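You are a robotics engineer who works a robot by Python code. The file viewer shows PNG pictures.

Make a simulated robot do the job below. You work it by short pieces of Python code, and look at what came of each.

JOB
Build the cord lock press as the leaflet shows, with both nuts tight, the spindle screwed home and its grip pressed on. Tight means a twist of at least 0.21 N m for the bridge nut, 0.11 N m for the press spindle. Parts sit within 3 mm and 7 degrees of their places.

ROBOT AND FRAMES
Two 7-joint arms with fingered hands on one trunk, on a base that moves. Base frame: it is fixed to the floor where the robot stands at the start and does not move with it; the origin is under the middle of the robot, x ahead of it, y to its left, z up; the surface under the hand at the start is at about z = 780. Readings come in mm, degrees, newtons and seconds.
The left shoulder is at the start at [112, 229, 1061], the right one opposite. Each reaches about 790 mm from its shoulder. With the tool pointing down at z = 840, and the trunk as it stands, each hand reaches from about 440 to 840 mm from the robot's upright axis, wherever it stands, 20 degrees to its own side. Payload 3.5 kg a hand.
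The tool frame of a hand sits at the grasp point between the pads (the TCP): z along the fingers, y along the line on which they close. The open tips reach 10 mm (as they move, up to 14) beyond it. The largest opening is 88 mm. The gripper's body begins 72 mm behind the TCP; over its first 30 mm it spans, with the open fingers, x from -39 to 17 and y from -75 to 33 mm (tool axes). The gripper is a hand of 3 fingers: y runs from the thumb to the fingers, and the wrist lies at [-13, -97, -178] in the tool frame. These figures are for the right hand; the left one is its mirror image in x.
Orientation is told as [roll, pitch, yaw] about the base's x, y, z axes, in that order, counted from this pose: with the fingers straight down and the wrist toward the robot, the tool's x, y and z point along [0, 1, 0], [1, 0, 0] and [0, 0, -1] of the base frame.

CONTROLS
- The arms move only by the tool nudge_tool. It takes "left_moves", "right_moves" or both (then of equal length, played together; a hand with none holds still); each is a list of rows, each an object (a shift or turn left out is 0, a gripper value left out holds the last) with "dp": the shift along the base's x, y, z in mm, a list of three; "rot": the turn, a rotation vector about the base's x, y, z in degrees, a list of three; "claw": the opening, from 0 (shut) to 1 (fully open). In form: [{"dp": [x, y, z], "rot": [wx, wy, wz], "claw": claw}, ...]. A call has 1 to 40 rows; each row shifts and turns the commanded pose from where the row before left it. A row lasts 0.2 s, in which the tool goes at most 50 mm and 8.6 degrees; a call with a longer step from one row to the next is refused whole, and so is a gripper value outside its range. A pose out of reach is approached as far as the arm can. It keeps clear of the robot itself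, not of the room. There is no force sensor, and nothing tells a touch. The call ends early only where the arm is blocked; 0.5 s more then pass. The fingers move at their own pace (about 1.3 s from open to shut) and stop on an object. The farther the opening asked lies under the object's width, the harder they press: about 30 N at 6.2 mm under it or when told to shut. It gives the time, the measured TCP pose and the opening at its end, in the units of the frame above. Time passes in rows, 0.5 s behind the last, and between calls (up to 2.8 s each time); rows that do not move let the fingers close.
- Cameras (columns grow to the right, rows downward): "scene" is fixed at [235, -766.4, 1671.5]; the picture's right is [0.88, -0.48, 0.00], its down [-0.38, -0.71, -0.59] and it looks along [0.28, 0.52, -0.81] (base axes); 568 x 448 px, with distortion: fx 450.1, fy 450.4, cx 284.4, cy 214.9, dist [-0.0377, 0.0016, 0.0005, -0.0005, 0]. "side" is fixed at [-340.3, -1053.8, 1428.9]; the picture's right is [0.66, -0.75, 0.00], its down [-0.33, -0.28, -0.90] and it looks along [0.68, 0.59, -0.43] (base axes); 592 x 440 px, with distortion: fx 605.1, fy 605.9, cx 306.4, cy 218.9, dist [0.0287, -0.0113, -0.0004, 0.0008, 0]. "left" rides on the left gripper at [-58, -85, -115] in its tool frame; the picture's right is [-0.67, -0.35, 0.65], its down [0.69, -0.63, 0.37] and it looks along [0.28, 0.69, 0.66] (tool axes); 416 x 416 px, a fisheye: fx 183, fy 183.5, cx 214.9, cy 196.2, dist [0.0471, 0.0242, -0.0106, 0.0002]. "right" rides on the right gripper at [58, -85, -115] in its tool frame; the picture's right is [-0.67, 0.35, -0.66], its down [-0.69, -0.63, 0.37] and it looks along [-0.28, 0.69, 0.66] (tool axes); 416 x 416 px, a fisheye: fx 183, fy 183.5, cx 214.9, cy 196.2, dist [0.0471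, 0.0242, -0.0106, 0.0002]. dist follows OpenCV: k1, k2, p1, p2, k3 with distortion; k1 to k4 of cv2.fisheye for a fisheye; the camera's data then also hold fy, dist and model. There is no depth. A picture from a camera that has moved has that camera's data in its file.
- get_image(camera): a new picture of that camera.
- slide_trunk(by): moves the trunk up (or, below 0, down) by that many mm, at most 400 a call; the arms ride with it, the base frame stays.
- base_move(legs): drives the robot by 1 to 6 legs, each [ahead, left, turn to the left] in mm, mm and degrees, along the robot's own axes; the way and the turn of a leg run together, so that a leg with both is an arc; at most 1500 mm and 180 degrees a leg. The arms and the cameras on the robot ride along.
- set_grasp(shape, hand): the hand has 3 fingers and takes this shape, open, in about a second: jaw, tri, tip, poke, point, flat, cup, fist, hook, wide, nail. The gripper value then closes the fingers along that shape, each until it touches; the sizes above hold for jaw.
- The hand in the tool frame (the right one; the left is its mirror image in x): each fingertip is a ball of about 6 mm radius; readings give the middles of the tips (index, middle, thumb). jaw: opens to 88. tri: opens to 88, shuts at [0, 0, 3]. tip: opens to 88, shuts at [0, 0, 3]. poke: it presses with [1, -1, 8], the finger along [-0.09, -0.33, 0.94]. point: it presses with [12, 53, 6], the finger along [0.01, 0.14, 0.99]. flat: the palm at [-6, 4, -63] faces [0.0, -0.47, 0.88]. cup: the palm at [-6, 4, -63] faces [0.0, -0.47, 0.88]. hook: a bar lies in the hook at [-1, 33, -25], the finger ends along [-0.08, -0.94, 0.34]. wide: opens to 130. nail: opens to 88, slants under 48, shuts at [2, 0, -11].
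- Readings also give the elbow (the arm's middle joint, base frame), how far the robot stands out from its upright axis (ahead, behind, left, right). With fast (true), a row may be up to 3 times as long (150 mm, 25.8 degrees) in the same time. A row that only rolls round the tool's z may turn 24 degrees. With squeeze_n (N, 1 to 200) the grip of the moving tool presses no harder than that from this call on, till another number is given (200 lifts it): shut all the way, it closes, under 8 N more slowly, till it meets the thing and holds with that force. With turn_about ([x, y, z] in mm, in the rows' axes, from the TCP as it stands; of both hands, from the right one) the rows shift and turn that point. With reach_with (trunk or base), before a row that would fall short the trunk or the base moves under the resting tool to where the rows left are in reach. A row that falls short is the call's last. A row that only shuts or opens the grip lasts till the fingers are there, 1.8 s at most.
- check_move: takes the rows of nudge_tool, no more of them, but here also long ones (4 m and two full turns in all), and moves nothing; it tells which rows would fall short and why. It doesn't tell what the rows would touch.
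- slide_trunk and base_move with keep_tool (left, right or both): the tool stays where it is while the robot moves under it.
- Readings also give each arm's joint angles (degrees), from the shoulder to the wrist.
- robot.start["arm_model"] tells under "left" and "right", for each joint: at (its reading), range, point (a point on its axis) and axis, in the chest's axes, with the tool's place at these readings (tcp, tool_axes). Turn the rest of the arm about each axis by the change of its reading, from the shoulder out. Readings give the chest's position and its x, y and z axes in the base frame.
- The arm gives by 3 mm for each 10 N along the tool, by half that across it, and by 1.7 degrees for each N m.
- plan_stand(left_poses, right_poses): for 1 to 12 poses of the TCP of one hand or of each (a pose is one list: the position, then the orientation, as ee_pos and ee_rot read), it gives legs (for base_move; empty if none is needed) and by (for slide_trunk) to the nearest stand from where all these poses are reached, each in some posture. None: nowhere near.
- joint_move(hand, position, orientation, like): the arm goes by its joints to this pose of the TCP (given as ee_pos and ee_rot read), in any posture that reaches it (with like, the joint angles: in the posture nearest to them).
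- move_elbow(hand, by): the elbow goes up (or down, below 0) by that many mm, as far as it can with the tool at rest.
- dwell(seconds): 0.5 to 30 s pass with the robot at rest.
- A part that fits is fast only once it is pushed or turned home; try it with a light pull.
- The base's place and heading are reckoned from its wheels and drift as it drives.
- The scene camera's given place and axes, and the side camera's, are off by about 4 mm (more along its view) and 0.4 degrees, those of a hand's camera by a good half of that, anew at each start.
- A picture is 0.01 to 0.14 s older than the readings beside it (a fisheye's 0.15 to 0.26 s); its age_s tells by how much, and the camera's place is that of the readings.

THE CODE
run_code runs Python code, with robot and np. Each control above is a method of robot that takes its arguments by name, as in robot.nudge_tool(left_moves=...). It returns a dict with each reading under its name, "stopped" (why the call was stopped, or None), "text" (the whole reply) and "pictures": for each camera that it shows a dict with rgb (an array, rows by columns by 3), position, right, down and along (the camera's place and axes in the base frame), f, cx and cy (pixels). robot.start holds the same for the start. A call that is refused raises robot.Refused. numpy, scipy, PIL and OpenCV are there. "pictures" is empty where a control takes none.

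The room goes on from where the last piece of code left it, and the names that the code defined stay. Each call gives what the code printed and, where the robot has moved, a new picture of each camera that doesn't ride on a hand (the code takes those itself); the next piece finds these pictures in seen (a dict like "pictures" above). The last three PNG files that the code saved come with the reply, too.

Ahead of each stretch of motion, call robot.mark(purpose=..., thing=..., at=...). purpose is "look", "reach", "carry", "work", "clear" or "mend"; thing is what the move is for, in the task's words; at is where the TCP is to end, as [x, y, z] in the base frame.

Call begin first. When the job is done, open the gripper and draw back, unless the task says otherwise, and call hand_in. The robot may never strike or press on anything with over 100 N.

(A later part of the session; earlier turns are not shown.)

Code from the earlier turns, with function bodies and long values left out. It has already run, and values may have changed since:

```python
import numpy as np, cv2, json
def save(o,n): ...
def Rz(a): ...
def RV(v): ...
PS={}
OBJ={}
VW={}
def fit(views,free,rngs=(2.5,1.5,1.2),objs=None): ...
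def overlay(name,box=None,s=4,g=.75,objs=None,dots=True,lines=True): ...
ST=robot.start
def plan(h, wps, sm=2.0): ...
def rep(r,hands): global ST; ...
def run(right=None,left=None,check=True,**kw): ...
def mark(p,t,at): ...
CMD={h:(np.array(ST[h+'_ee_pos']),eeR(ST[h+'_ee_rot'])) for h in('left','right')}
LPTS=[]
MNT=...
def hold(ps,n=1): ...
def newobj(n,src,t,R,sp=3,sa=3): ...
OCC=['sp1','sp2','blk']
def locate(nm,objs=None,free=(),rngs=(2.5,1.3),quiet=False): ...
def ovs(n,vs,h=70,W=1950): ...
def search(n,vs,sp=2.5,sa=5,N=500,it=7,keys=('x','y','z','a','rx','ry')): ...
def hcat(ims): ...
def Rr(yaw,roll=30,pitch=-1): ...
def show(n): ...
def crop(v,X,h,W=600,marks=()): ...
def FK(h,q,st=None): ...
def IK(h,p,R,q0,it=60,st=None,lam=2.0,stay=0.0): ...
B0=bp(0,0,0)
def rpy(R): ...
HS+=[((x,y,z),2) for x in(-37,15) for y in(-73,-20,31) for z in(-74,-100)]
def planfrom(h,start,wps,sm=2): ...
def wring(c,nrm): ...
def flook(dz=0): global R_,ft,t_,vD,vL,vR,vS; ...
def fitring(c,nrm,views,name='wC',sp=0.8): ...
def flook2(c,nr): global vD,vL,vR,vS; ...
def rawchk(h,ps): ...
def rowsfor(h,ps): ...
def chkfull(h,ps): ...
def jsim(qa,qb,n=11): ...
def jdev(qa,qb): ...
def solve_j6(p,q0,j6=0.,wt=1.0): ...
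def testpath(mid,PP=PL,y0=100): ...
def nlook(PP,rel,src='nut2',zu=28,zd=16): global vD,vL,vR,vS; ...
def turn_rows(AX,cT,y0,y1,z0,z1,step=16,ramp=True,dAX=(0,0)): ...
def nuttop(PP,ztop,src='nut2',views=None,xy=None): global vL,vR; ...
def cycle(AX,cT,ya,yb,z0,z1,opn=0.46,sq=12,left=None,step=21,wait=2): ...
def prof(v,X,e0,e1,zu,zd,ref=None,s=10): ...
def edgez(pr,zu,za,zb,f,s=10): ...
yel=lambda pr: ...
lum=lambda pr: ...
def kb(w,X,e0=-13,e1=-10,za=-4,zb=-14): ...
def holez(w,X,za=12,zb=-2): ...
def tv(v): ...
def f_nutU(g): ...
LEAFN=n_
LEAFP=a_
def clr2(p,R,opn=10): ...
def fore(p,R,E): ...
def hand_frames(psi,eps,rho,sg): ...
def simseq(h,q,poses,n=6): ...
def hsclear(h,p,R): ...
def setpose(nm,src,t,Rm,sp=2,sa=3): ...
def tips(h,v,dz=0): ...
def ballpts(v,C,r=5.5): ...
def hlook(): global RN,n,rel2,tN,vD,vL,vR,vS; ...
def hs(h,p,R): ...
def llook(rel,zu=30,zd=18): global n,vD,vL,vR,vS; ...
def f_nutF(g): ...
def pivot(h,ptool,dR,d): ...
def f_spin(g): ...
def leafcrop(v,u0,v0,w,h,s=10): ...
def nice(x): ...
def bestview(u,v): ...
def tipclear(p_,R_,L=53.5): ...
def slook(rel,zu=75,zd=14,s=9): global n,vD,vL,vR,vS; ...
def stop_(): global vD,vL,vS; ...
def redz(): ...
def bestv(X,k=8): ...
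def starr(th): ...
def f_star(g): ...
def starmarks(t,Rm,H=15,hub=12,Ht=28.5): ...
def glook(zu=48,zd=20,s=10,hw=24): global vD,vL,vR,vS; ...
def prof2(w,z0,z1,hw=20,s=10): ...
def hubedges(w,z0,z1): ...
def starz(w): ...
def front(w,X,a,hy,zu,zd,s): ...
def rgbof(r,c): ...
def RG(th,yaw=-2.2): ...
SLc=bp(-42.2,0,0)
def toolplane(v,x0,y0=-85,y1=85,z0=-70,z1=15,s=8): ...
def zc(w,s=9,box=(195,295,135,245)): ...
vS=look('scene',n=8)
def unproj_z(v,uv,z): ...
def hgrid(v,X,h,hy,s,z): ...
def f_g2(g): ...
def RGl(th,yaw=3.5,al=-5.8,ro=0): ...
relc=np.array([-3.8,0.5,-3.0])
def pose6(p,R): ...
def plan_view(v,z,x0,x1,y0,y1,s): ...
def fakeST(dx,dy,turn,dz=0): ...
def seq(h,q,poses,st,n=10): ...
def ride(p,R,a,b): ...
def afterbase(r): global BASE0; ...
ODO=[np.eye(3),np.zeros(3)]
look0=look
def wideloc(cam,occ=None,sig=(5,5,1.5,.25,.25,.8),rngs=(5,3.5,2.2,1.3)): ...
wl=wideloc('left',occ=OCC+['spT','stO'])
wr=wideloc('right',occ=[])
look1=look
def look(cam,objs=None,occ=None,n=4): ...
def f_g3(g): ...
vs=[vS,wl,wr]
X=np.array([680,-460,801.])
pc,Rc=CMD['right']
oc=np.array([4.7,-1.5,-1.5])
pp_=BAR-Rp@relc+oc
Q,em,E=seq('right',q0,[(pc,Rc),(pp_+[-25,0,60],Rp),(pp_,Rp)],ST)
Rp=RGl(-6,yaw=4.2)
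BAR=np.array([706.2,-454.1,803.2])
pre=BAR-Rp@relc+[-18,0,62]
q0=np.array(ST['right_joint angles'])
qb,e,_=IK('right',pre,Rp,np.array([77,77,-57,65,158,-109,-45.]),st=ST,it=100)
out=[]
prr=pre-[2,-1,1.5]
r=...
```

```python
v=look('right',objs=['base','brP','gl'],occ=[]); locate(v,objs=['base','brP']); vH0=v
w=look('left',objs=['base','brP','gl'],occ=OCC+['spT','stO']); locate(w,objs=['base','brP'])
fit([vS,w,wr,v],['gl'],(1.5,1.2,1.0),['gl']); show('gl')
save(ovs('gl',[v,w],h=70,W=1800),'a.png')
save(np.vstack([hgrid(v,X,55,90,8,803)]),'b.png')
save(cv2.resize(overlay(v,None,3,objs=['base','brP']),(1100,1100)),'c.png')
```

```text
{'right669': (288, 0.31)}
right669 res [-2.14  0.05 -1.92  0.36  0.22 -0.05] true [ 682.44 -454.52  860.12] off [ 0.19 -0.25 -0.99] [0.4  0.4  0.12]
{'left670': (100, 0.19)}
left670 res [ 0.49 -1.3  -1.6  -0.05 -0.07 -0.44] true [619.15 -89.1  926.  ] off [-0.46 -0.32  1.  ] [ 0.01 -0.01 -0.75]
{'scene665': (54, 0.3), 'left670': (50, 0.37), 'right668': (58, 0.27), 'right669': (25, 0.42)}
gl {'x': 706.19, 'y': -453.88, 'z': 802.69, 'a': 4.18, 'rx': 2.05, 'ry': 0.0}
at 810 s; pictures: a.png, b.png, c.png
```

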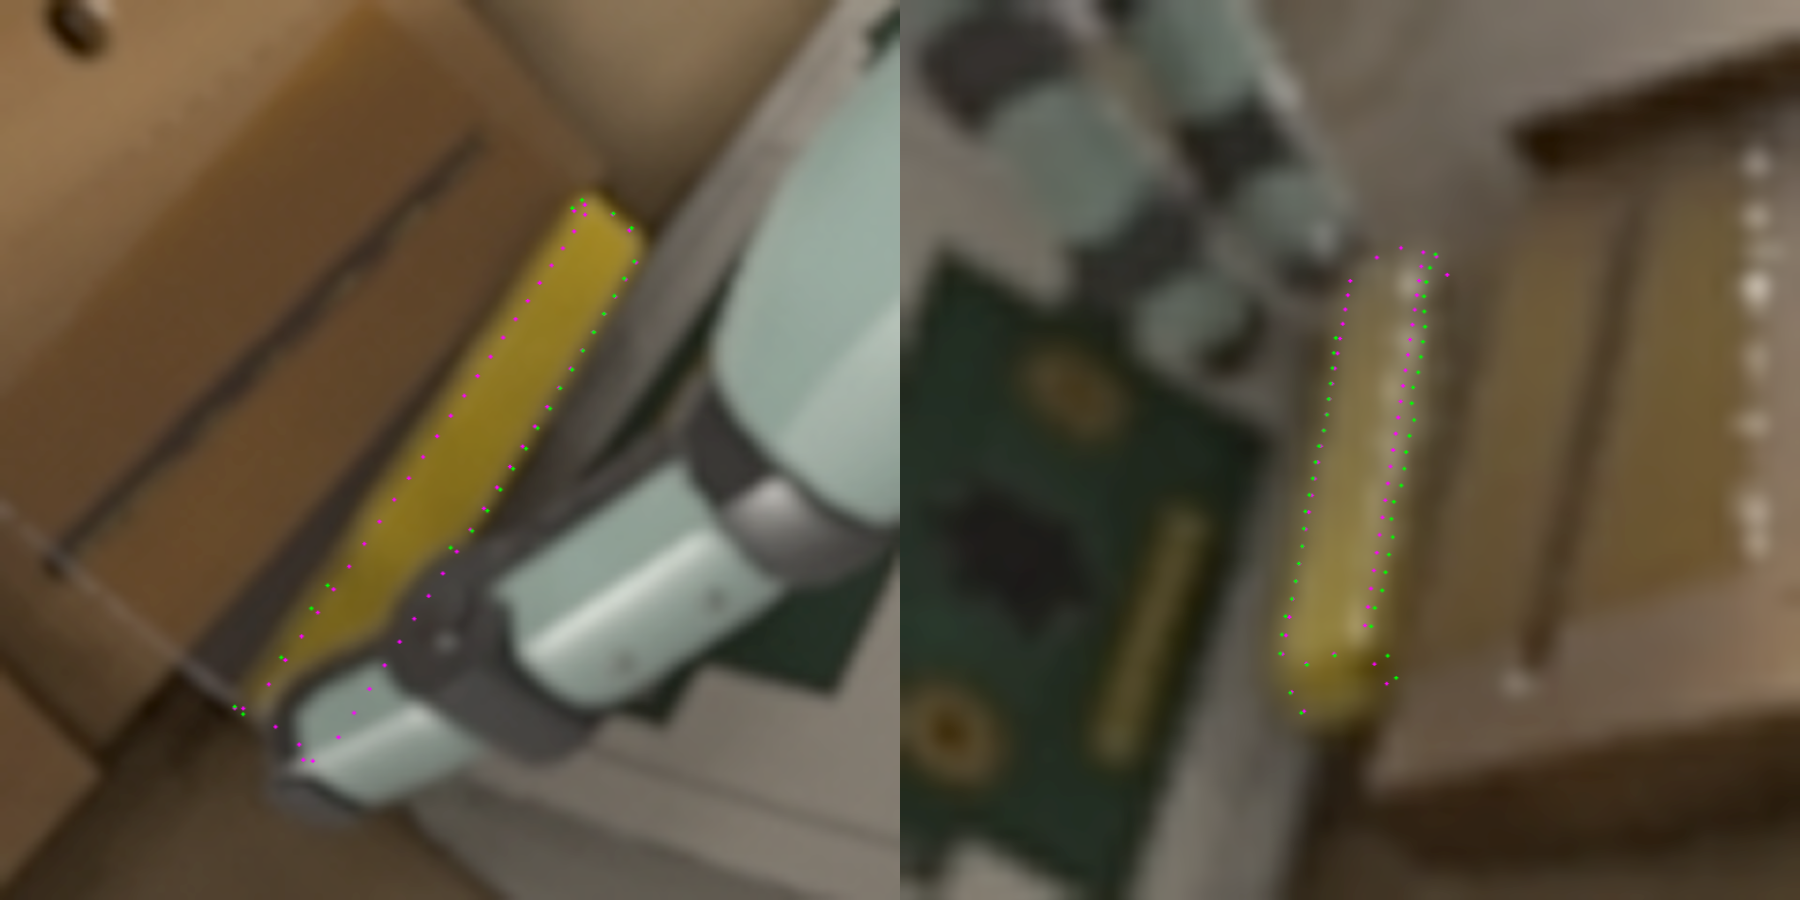

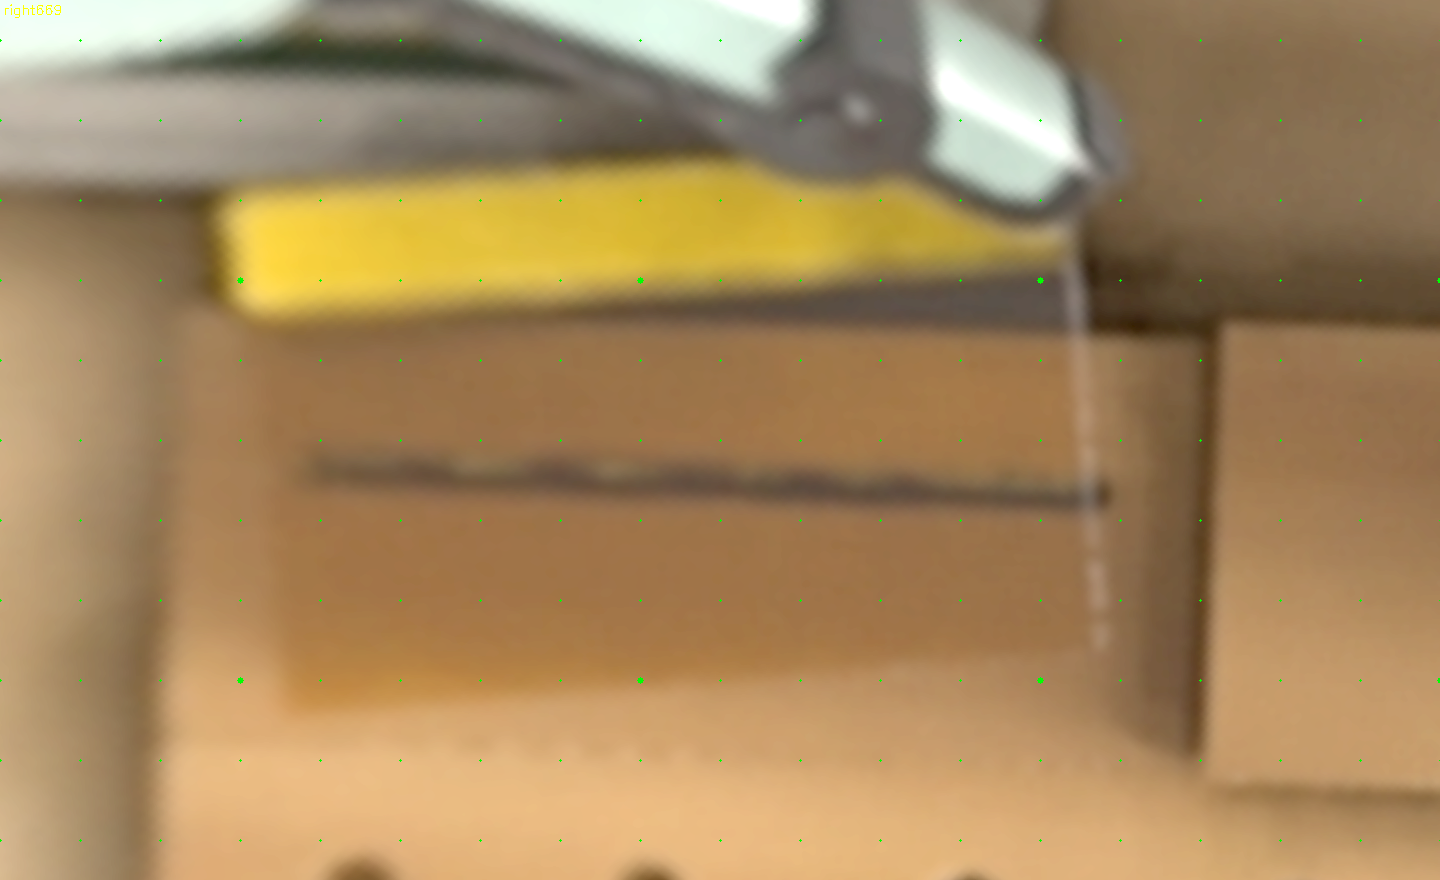

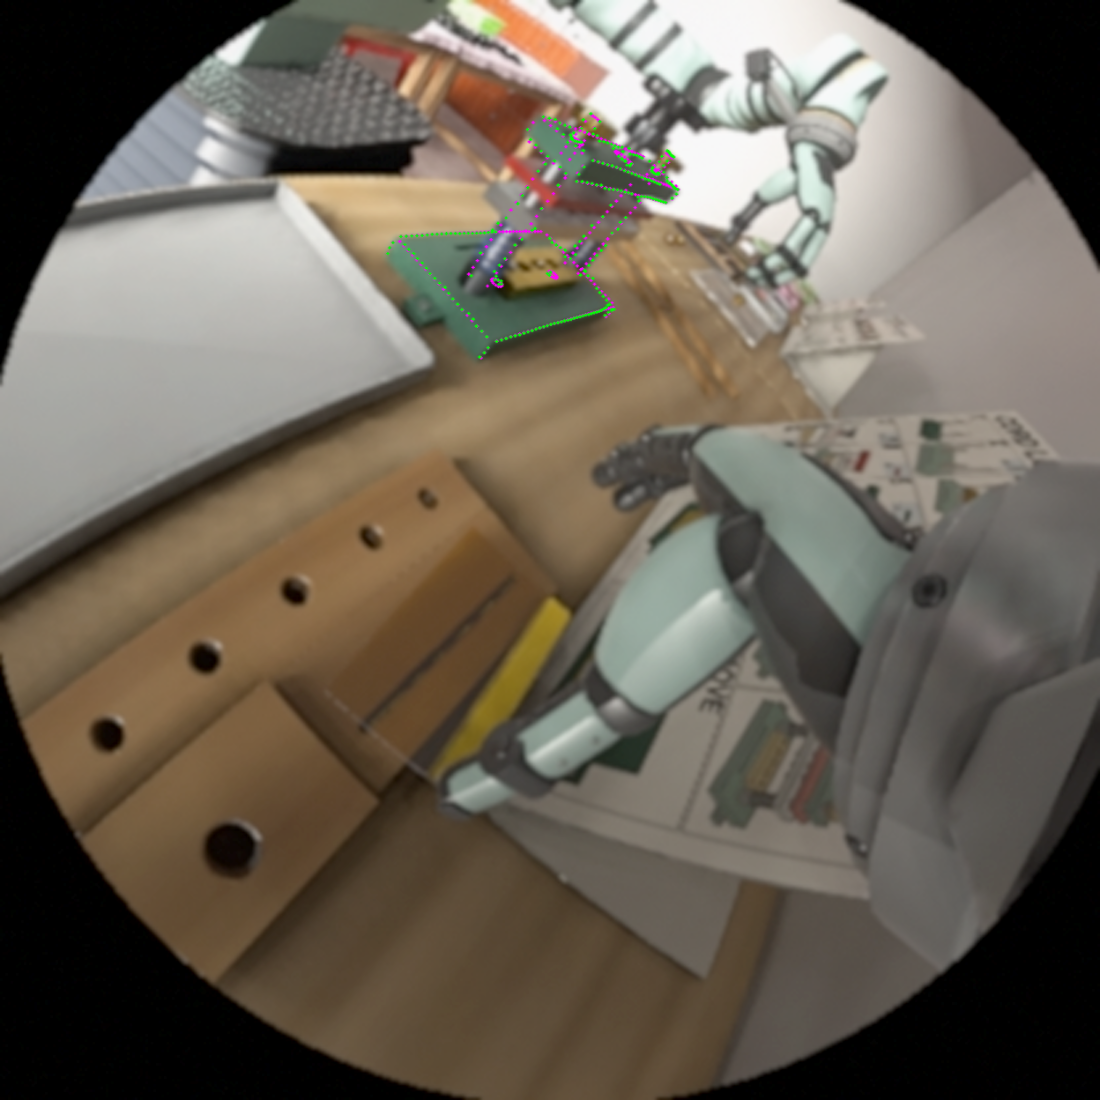

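```python
BAR=np.array([705.9,-454.0,803.9])
RBAR=Rz(4.3)@RV([1.9,0,0])
TH=-6
Rp=RBAR@RV([0,-TH,0])@Rr(90,0,0)@Rz(-5.3); relc=np.array([-4.4,0.5,-2.3])
pg=BAR-Rp@relc
o_p=np.array([0.8,-0.3,-0.3]); o_R=RV([0.25,0.25,0.1])
pcmd=pg-o_p+[0,0,3]; Rcmd=o_R.T@Rp
C,rr=hs('right',pg,Rp); d=(C-LEAFP)@LEAFN-rr; print([(HS[i][0],round(d[i]),round(C[i][1])) for i in np.argsort(d)[:7]])
ps=hold(plan('right',[(pcmd+[-4,0,20],Rcmd,12),(pcmd,Rcmd,6)],sm=1.0),3)
print(len(ps),chkfull('right',ps)[:40])
r=run(right=ps)
newobj('gl','gl',BAR,RBAR,0.6,0.4); PS['gl.ry']=0
v=look('right',objs=['base','brP','gl'],occ=[]); locate(v,objs=['base','brP','gl']); vH1=v
w=look('left',objs=['base','brP','gl'],occ=OCC+['spT','stO']); locate(w,objs=['base','brP'])
C=tips('right',v,-3)
for c in C: print((RBAR.T@(c-BAR)).round(1))
save(hcat([crop(v,BAR,75,950,marks=[ballpts(v,C,4.5)]),crop(w,BAR+[0,20,25],85,950,marks=[ballpts(w,C,4.5)])]),'a.png')
save(ovs('gl',[v,w],h=70,W=1800),'b.png')
```

```text
[((-37, -73, -74), -1, -523), ((-13, -60, -125), 4, -515), ((-37, -20, -74), 9, -470), ((-37, -73, -100), 10, -523), ((-13, -97, -178), 12, -553), ((-8, -45, -85), 12, -500), ((0, -7, -1), 13, -462)]
11 every row is in reach
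right fingertips a
t 812.5 right [702.2, -454.2, 805.6] [5.8, -2.4, 99.6] err [1.58 0.68 0.26] [0.21 0.24 0.12] w 114.1 [[4.1, 63.0, -6.2], [-9.1, 62.7, -4.8], [1.6, -64.5, -6.2]]
{'right671': (329, 0.31)}
right671 res [-0.66 -1.   -0.37 -0.04 -0.16 -0.29] true [ 703.08 -456.01  805.85] off [ 2.45 -1.13  0.51] [ 0.12  0.05 -0.03]
{'left672': (97, 0.1)}
left672 res [ 1.1  -1.55 -1.08 -0.01 -0.22  0.  ] true [618.13 -90.45 926.77] off [-1.48 -1.67  1.77] [ 0.04 -0.18 -0.39]
[-11.8  60.7  12. ]
[ 1.2 61.6  9.3]
[  2.2 -66.1  10.9]
at 813 s; pictures: scene, side, a.png, b.png
```

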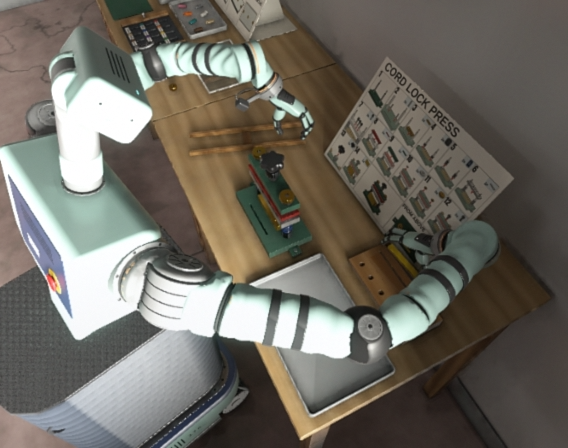

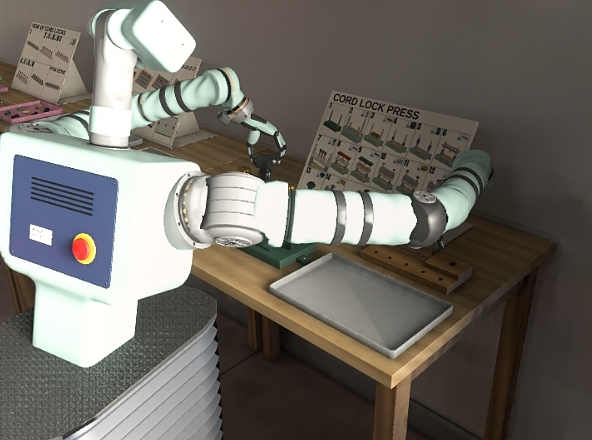

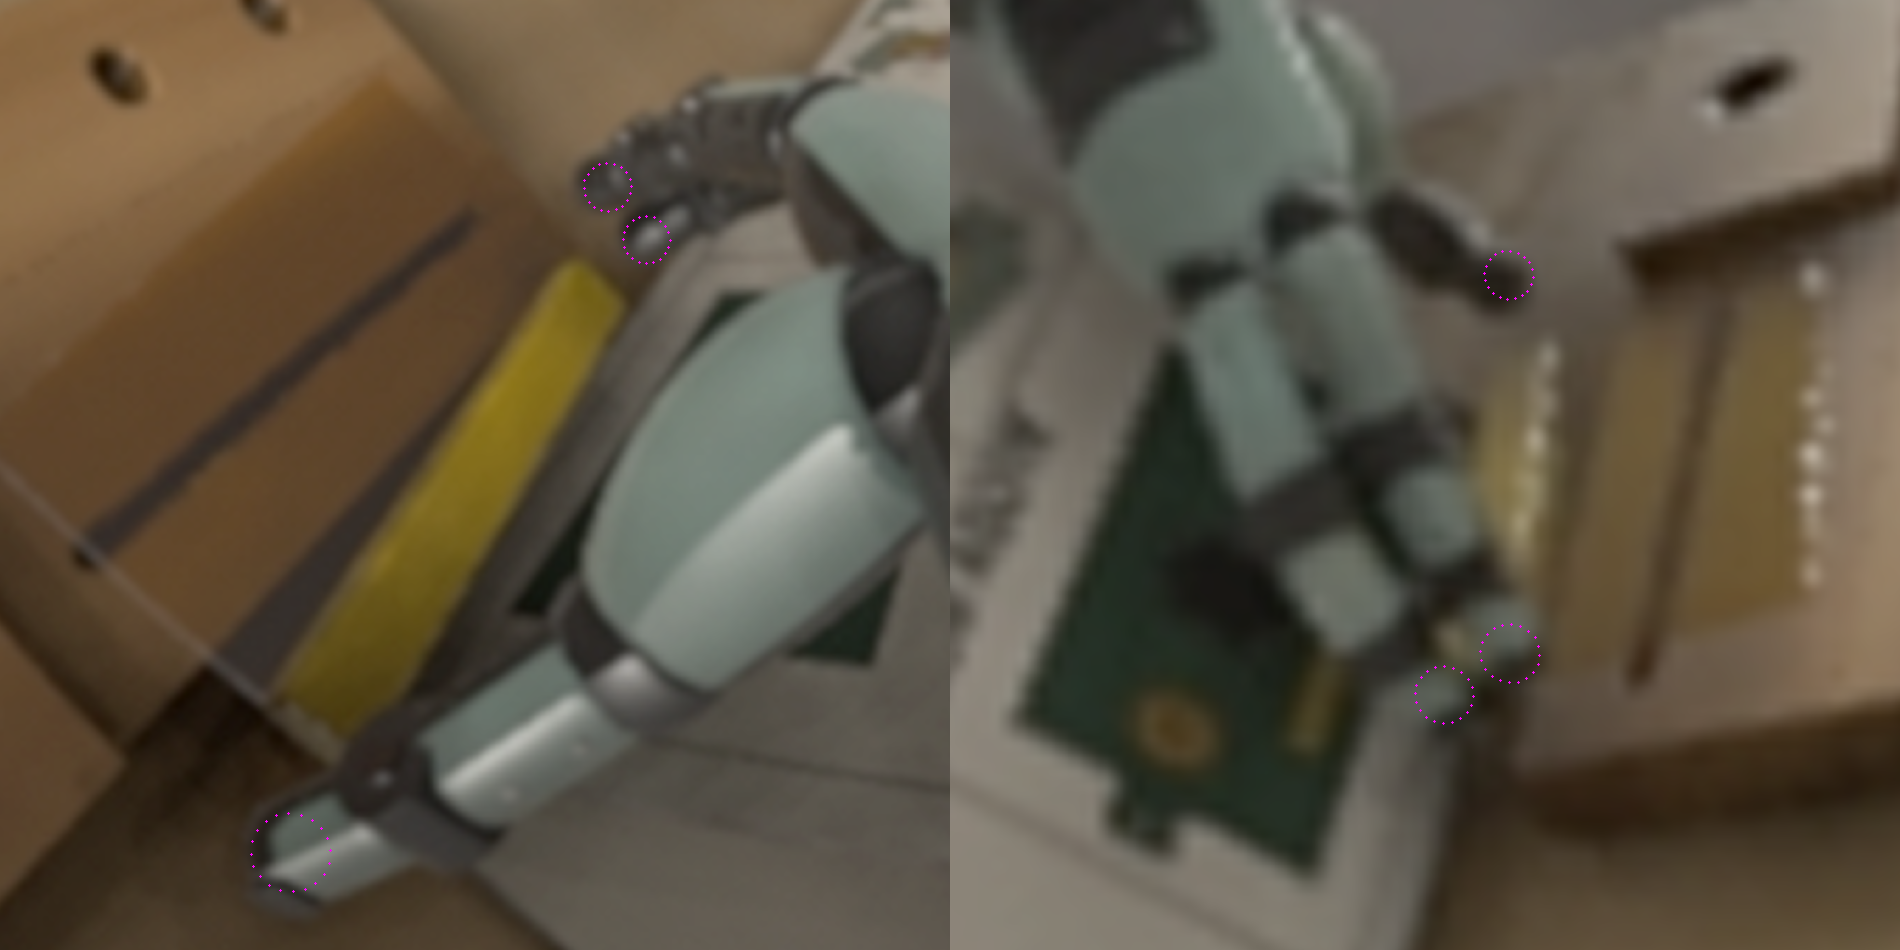

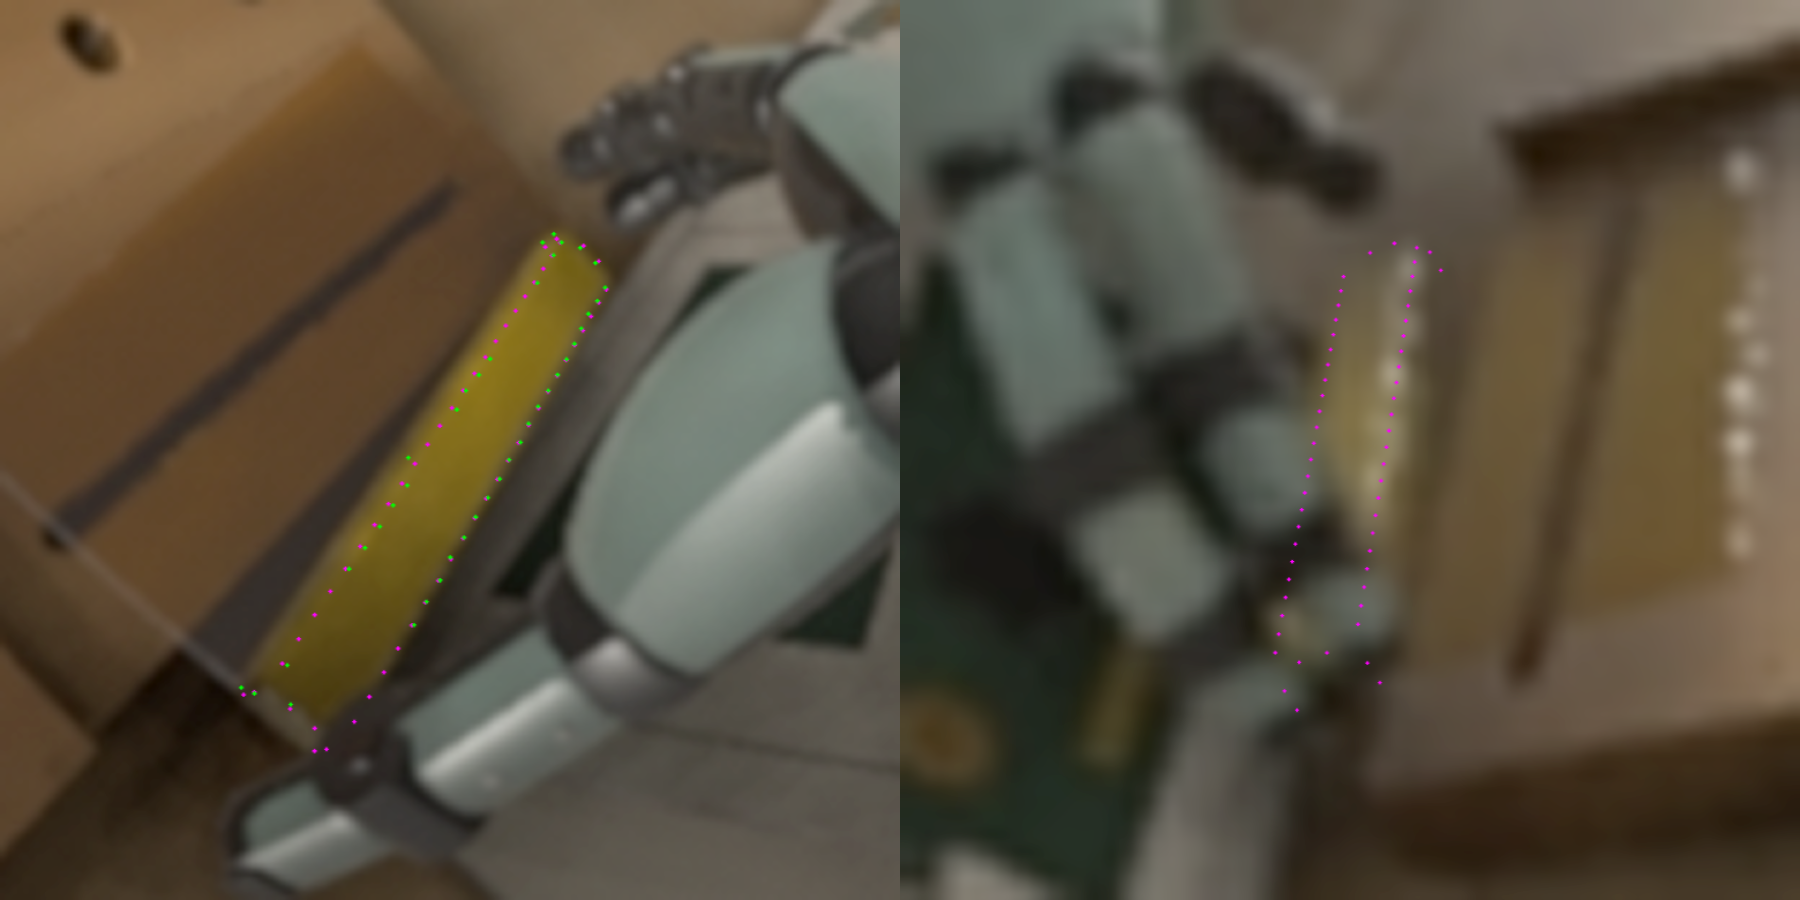

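```python
p0,Rc=CMD['right']
p1=p0+RBAR@np.array([-0.9,2.0,-4.3])
r=run(right=[[(p0+p1)/2,Rc,None],[p1,Rc,None],[p1,Rc,None],[p1,Rc,0.0],[p1,Rc,None],[p1,Rc,None]],squeeze_n=12)
v=look('right',objs=['base','brP','gl'],occ=[]); locate(v,objs=['base','brP']); vH2=v
w=look('left',objs=['base','brP','gl'],occ=OCC+['spT','stO']); locate(w,objs=['base','brP'],quiet=True)
C=tips('right',v,-3)
for c in C: print((RBAR.T@(c-BAR)).round(1))
save(hcat([crop(v,BAR,75,950,marks=[ballpts(v,C,4.5)]),crop(w,BAR+[0,20,25],85,950,marks=[ballpts(w,C,4.5)])]),'a.png')
save(ovs('gl',[v,w],h=70,W=1800),'b.png')
```

```text
t 814.9 right [699.6, -452.1, 802.1] [5.7, -2.4, 99.5] err [0.03 0.71 0.99] [0.22 0.14 0.02] w 94.9 [[6.0, 53.2, 0.9], [-8.9, 52.5, 2.2], [-0.7, -55.1, -1.1]]
{'right673': (266, 0.35)}
right673 res [-0.97 -1.13 -1.58  0.15 -0.11 -0.39] true [ 700.52 -453.95  802.16] off [ 0.95 -1.14  1.06] [ 0.34  0.07 -0.2 ]
true [618.08 -90.6  926.93] off [-1.53 -1.83  1.93] [ 0.05 -0.12 -0.4 ]
[-15.7  52.9   1.5]
[-1.  53.5 -1.3]
[  0.5 -54.4   1.7]
at 815 s; pictures: scene, side, a.png, b.png
```

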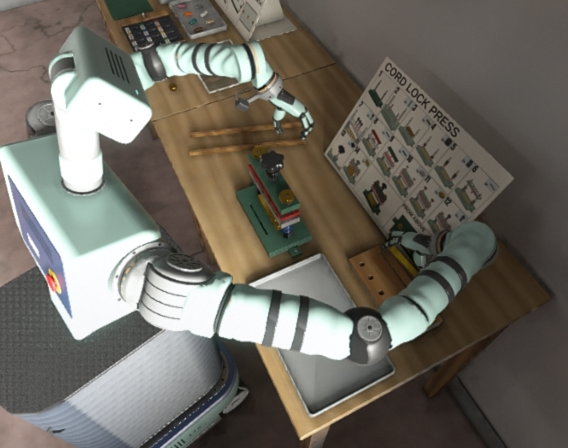

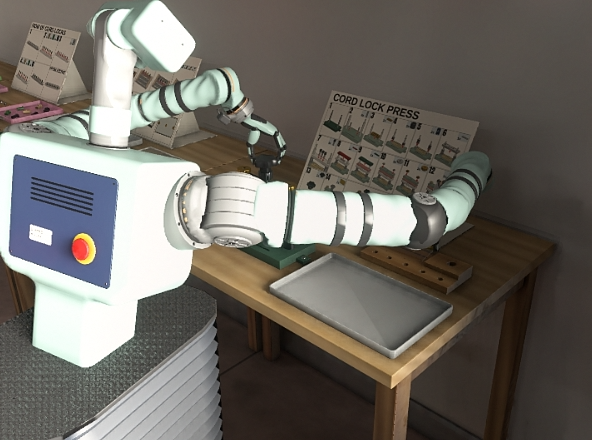

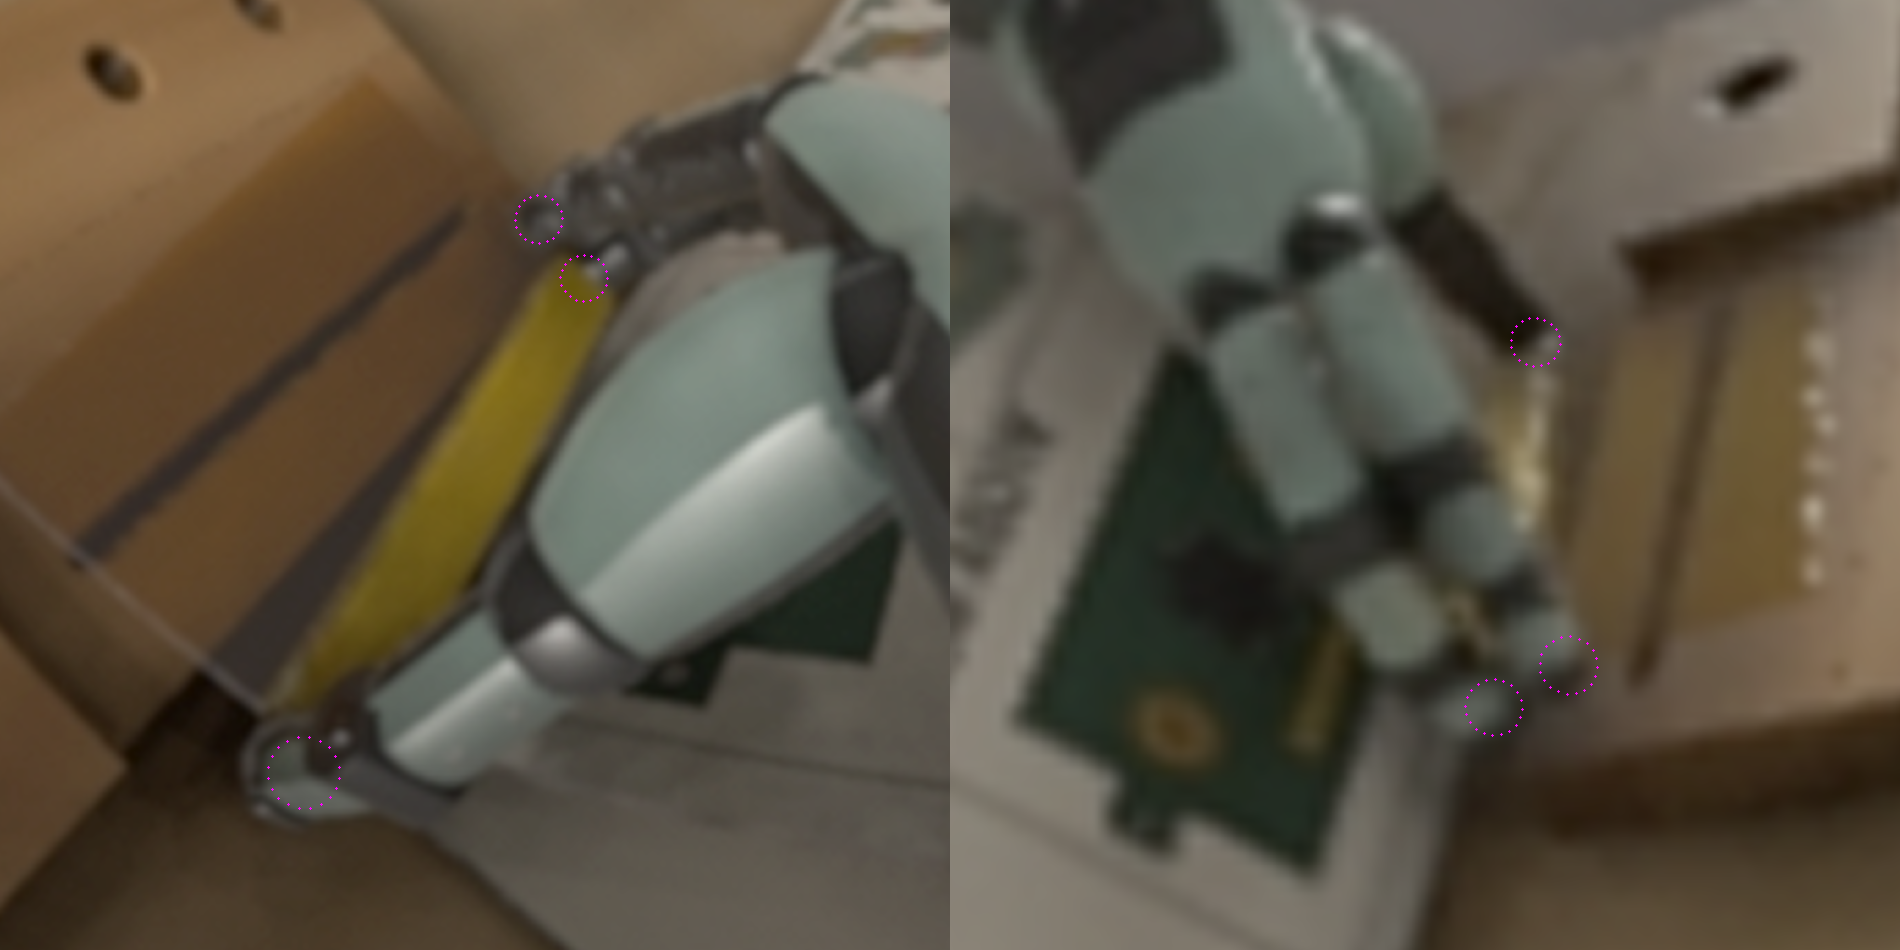

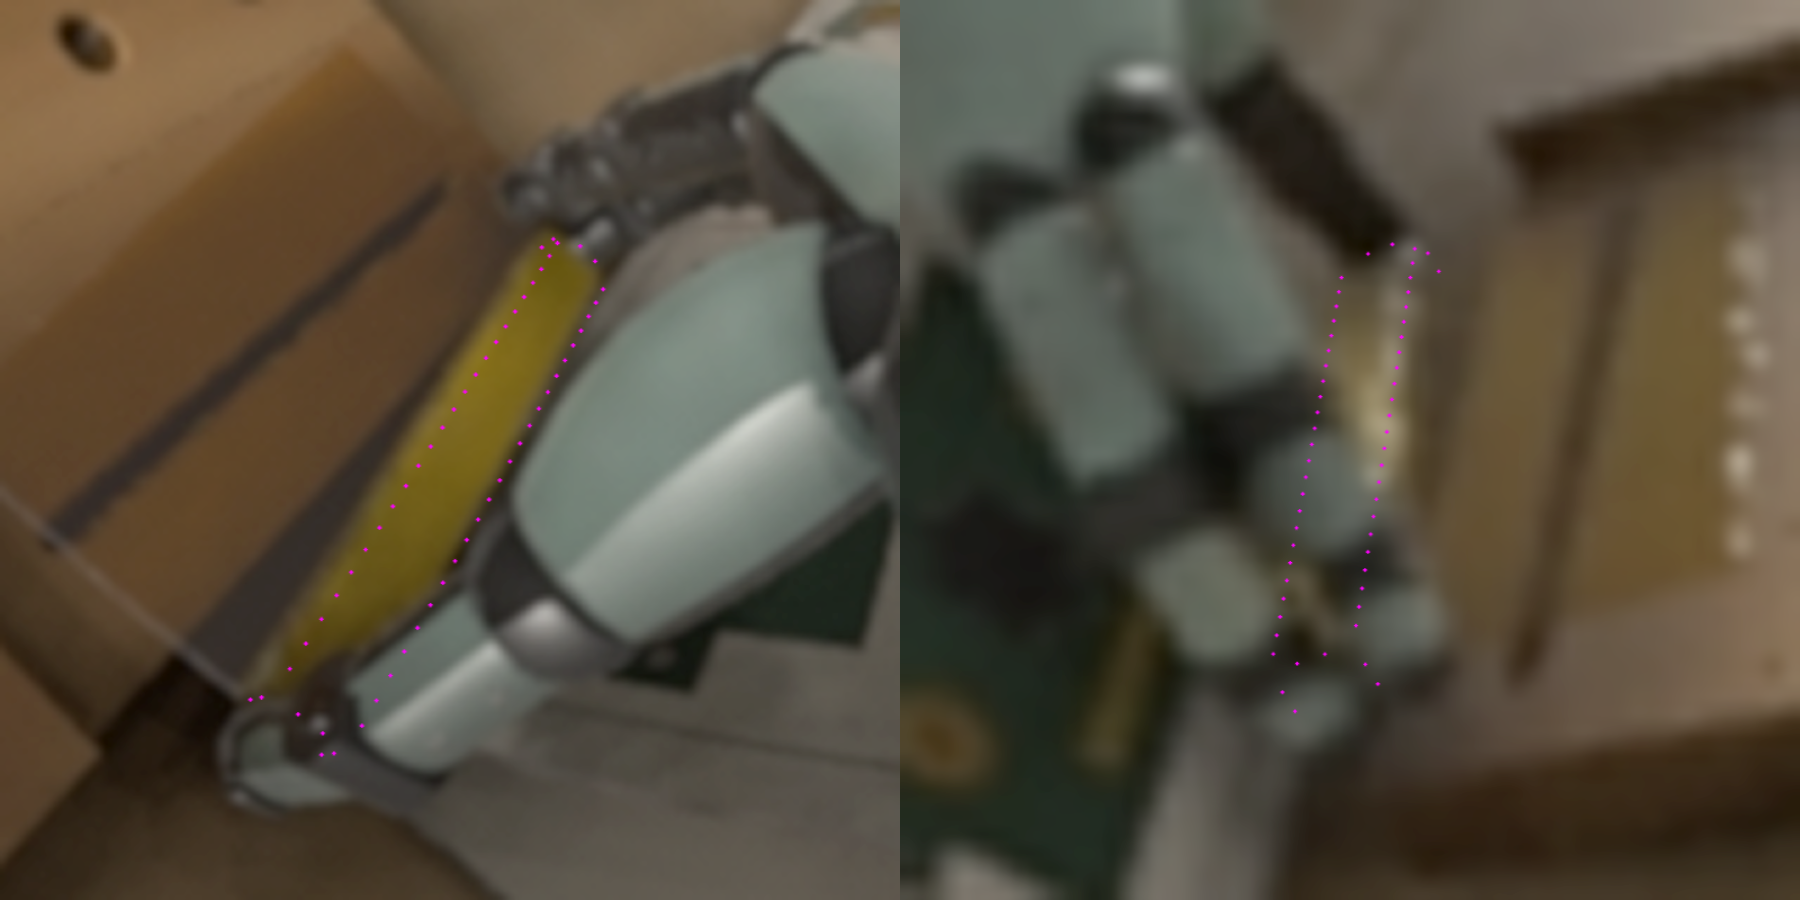

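```python
p0,Rc=CMD['right']
mark('carry','guard',(SLc+[0,0,42]).round(0).tolist())
r=run(right=hold([[p0+[0,0,2],Rc,None],[p0+[-1,0,5],Rc,None],[p0+[-4,0,8],Rc,None]],2))
v=look('right',objs=['base','brP'],occ=[]); locate(v); vH3=v
r=robot.dwell(seconds=3); rep(r,['right'])
v=look('right',objs=['base','brP'],occ=[]); locate(v); vH4=v
bx=(165,305,115,255)
A,B_,C_=zc(vH2,4.5,bx),zc(vH3,4.5,bx),zc(vH4,4.5,bx)
top=np.hstack([A,B_,C_]); bot=np.hstack([128+3*(B_-A),128+3*(C_-B_),128+0*A])
save(np.clip(np.vstack([top*1.6,bot]),0,255).astype(np.uint8),'a.png')
```

```text
t 816.1 right [695.2, -451.9, 808.9] [5.7, -2.4, 99.5] err [-0.37  0.91 -0.21] [0.22 0.14 0.02] w 89.2 [[5.1, 41.8, 4.4], [-10.4, 53.8, 2.6], [1.9, -52.8, -0.9]]
{'right675': (305, 0.2)}
right675 res [-0.98 -1.07 -1.31  0.15 -0.14 -0.41] true [ 696.38 -453.27  808.69] off [ 0.82 -0.46 -0.42] [ 0.35  0.09 -0.2 ]
t 819.1 right [694.7, -452.1, 811.0] [5.6, -2.7, 99.6] err [-0.87  0.71  1.89] [0.53 0.1  0.12] w 79.7 [[3.9, 33.2, 4.8], [-10.0, 51.9, 2.3], [0.8, -49.0, 2.5]]
{'right676': (310, 0.22)}
right676 res [-0.11 -1.33 -2.35  0.26 -0.07 -0.26] true [ 696.94 -454.13  809.94] off [ 1.37 -1.32  0.83] [0.78 0.07 0.08]
at 819 s; pictures: scene, side, a.png
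```

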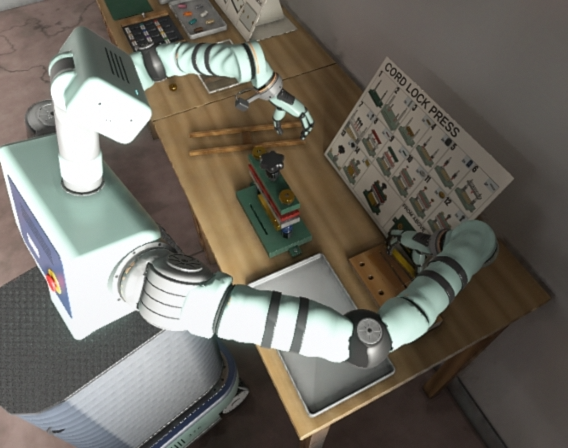

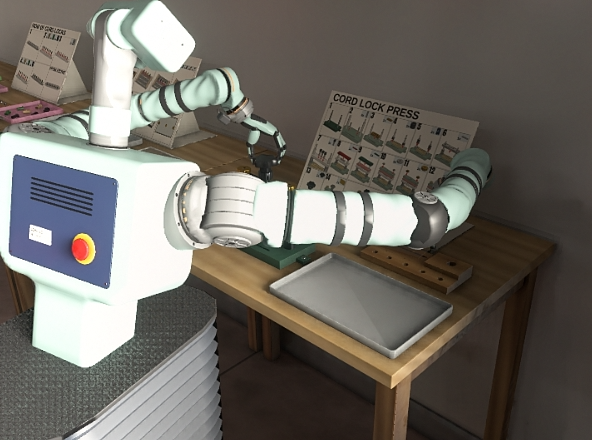

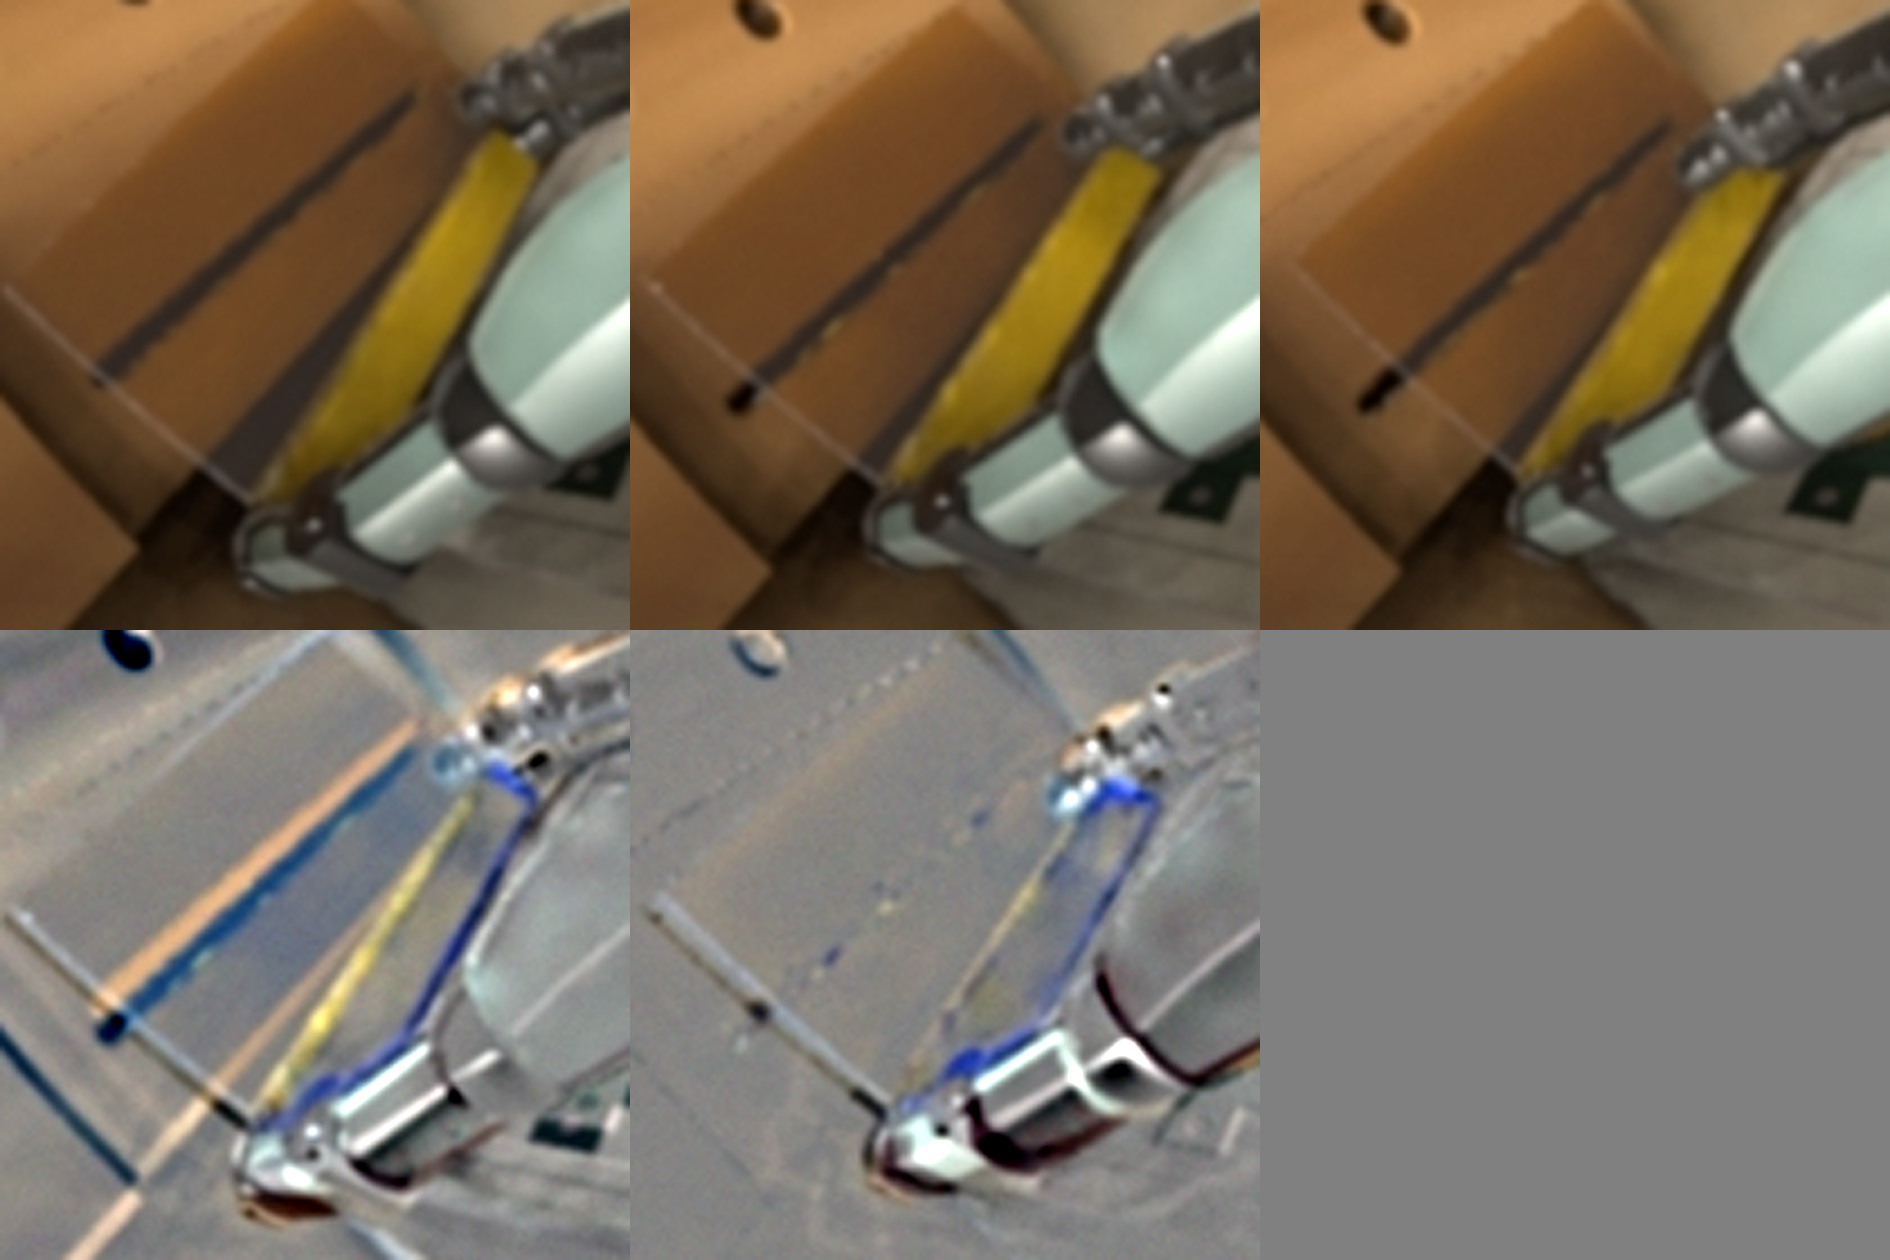

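```python
v=look('right',objs=['base','brP','gl'],occ=[]); locate(v,objs=['base','brP']); vH5=v
w=look('left',objs=['base','brP','gl'],occ=OCC+['spT','stO']); locate(w,objs=['base','brP'],quiet=True)
vS=look('scene',objs=['base','brP','gl'],n=6)
newobj('gl','gl',BAR+[-4,2,0.5],RBAR,2,1.0); PS['gl.ry']=0
search('gl',[v],sp=2,sa=1,keys=('x','y','z','a','rx')); show('gl')
save(ovs('gl',[v,w,vS],h=70),'a.png')
X=np.array([670,-450,801.])
save(hgrid(v,X,80,85,7,803),'b.png')
A,B_=zc(vH4,6,bx),zc(v,6,bx); save(np.clip(np.hstack([B_*1.6,128+3*(B_-A)]),0,255).astype(np.uint8),'c.png')
```

```text
{'right677': (311, 0.25)}
right677 res [-0.17 -1.36 -2.35  0.27 -0.07 -0.26] true [ 696.88 -454.16  809.93] off [ 1.32 -1.34  0.83] [0.79 0.07 0.07]
true [617.92 -90.45 926.95] off [-1.69 -1.67  1.95] [ 0.04 -0.15 -0.38]
gl {'x': 699.86, 'y': -452.45, 'z': 805.11, 'a': 3.08, 'rx': 1.98, 'ry': 0.0}
at 819 s; pictures: a.png, b.png, c.png
```

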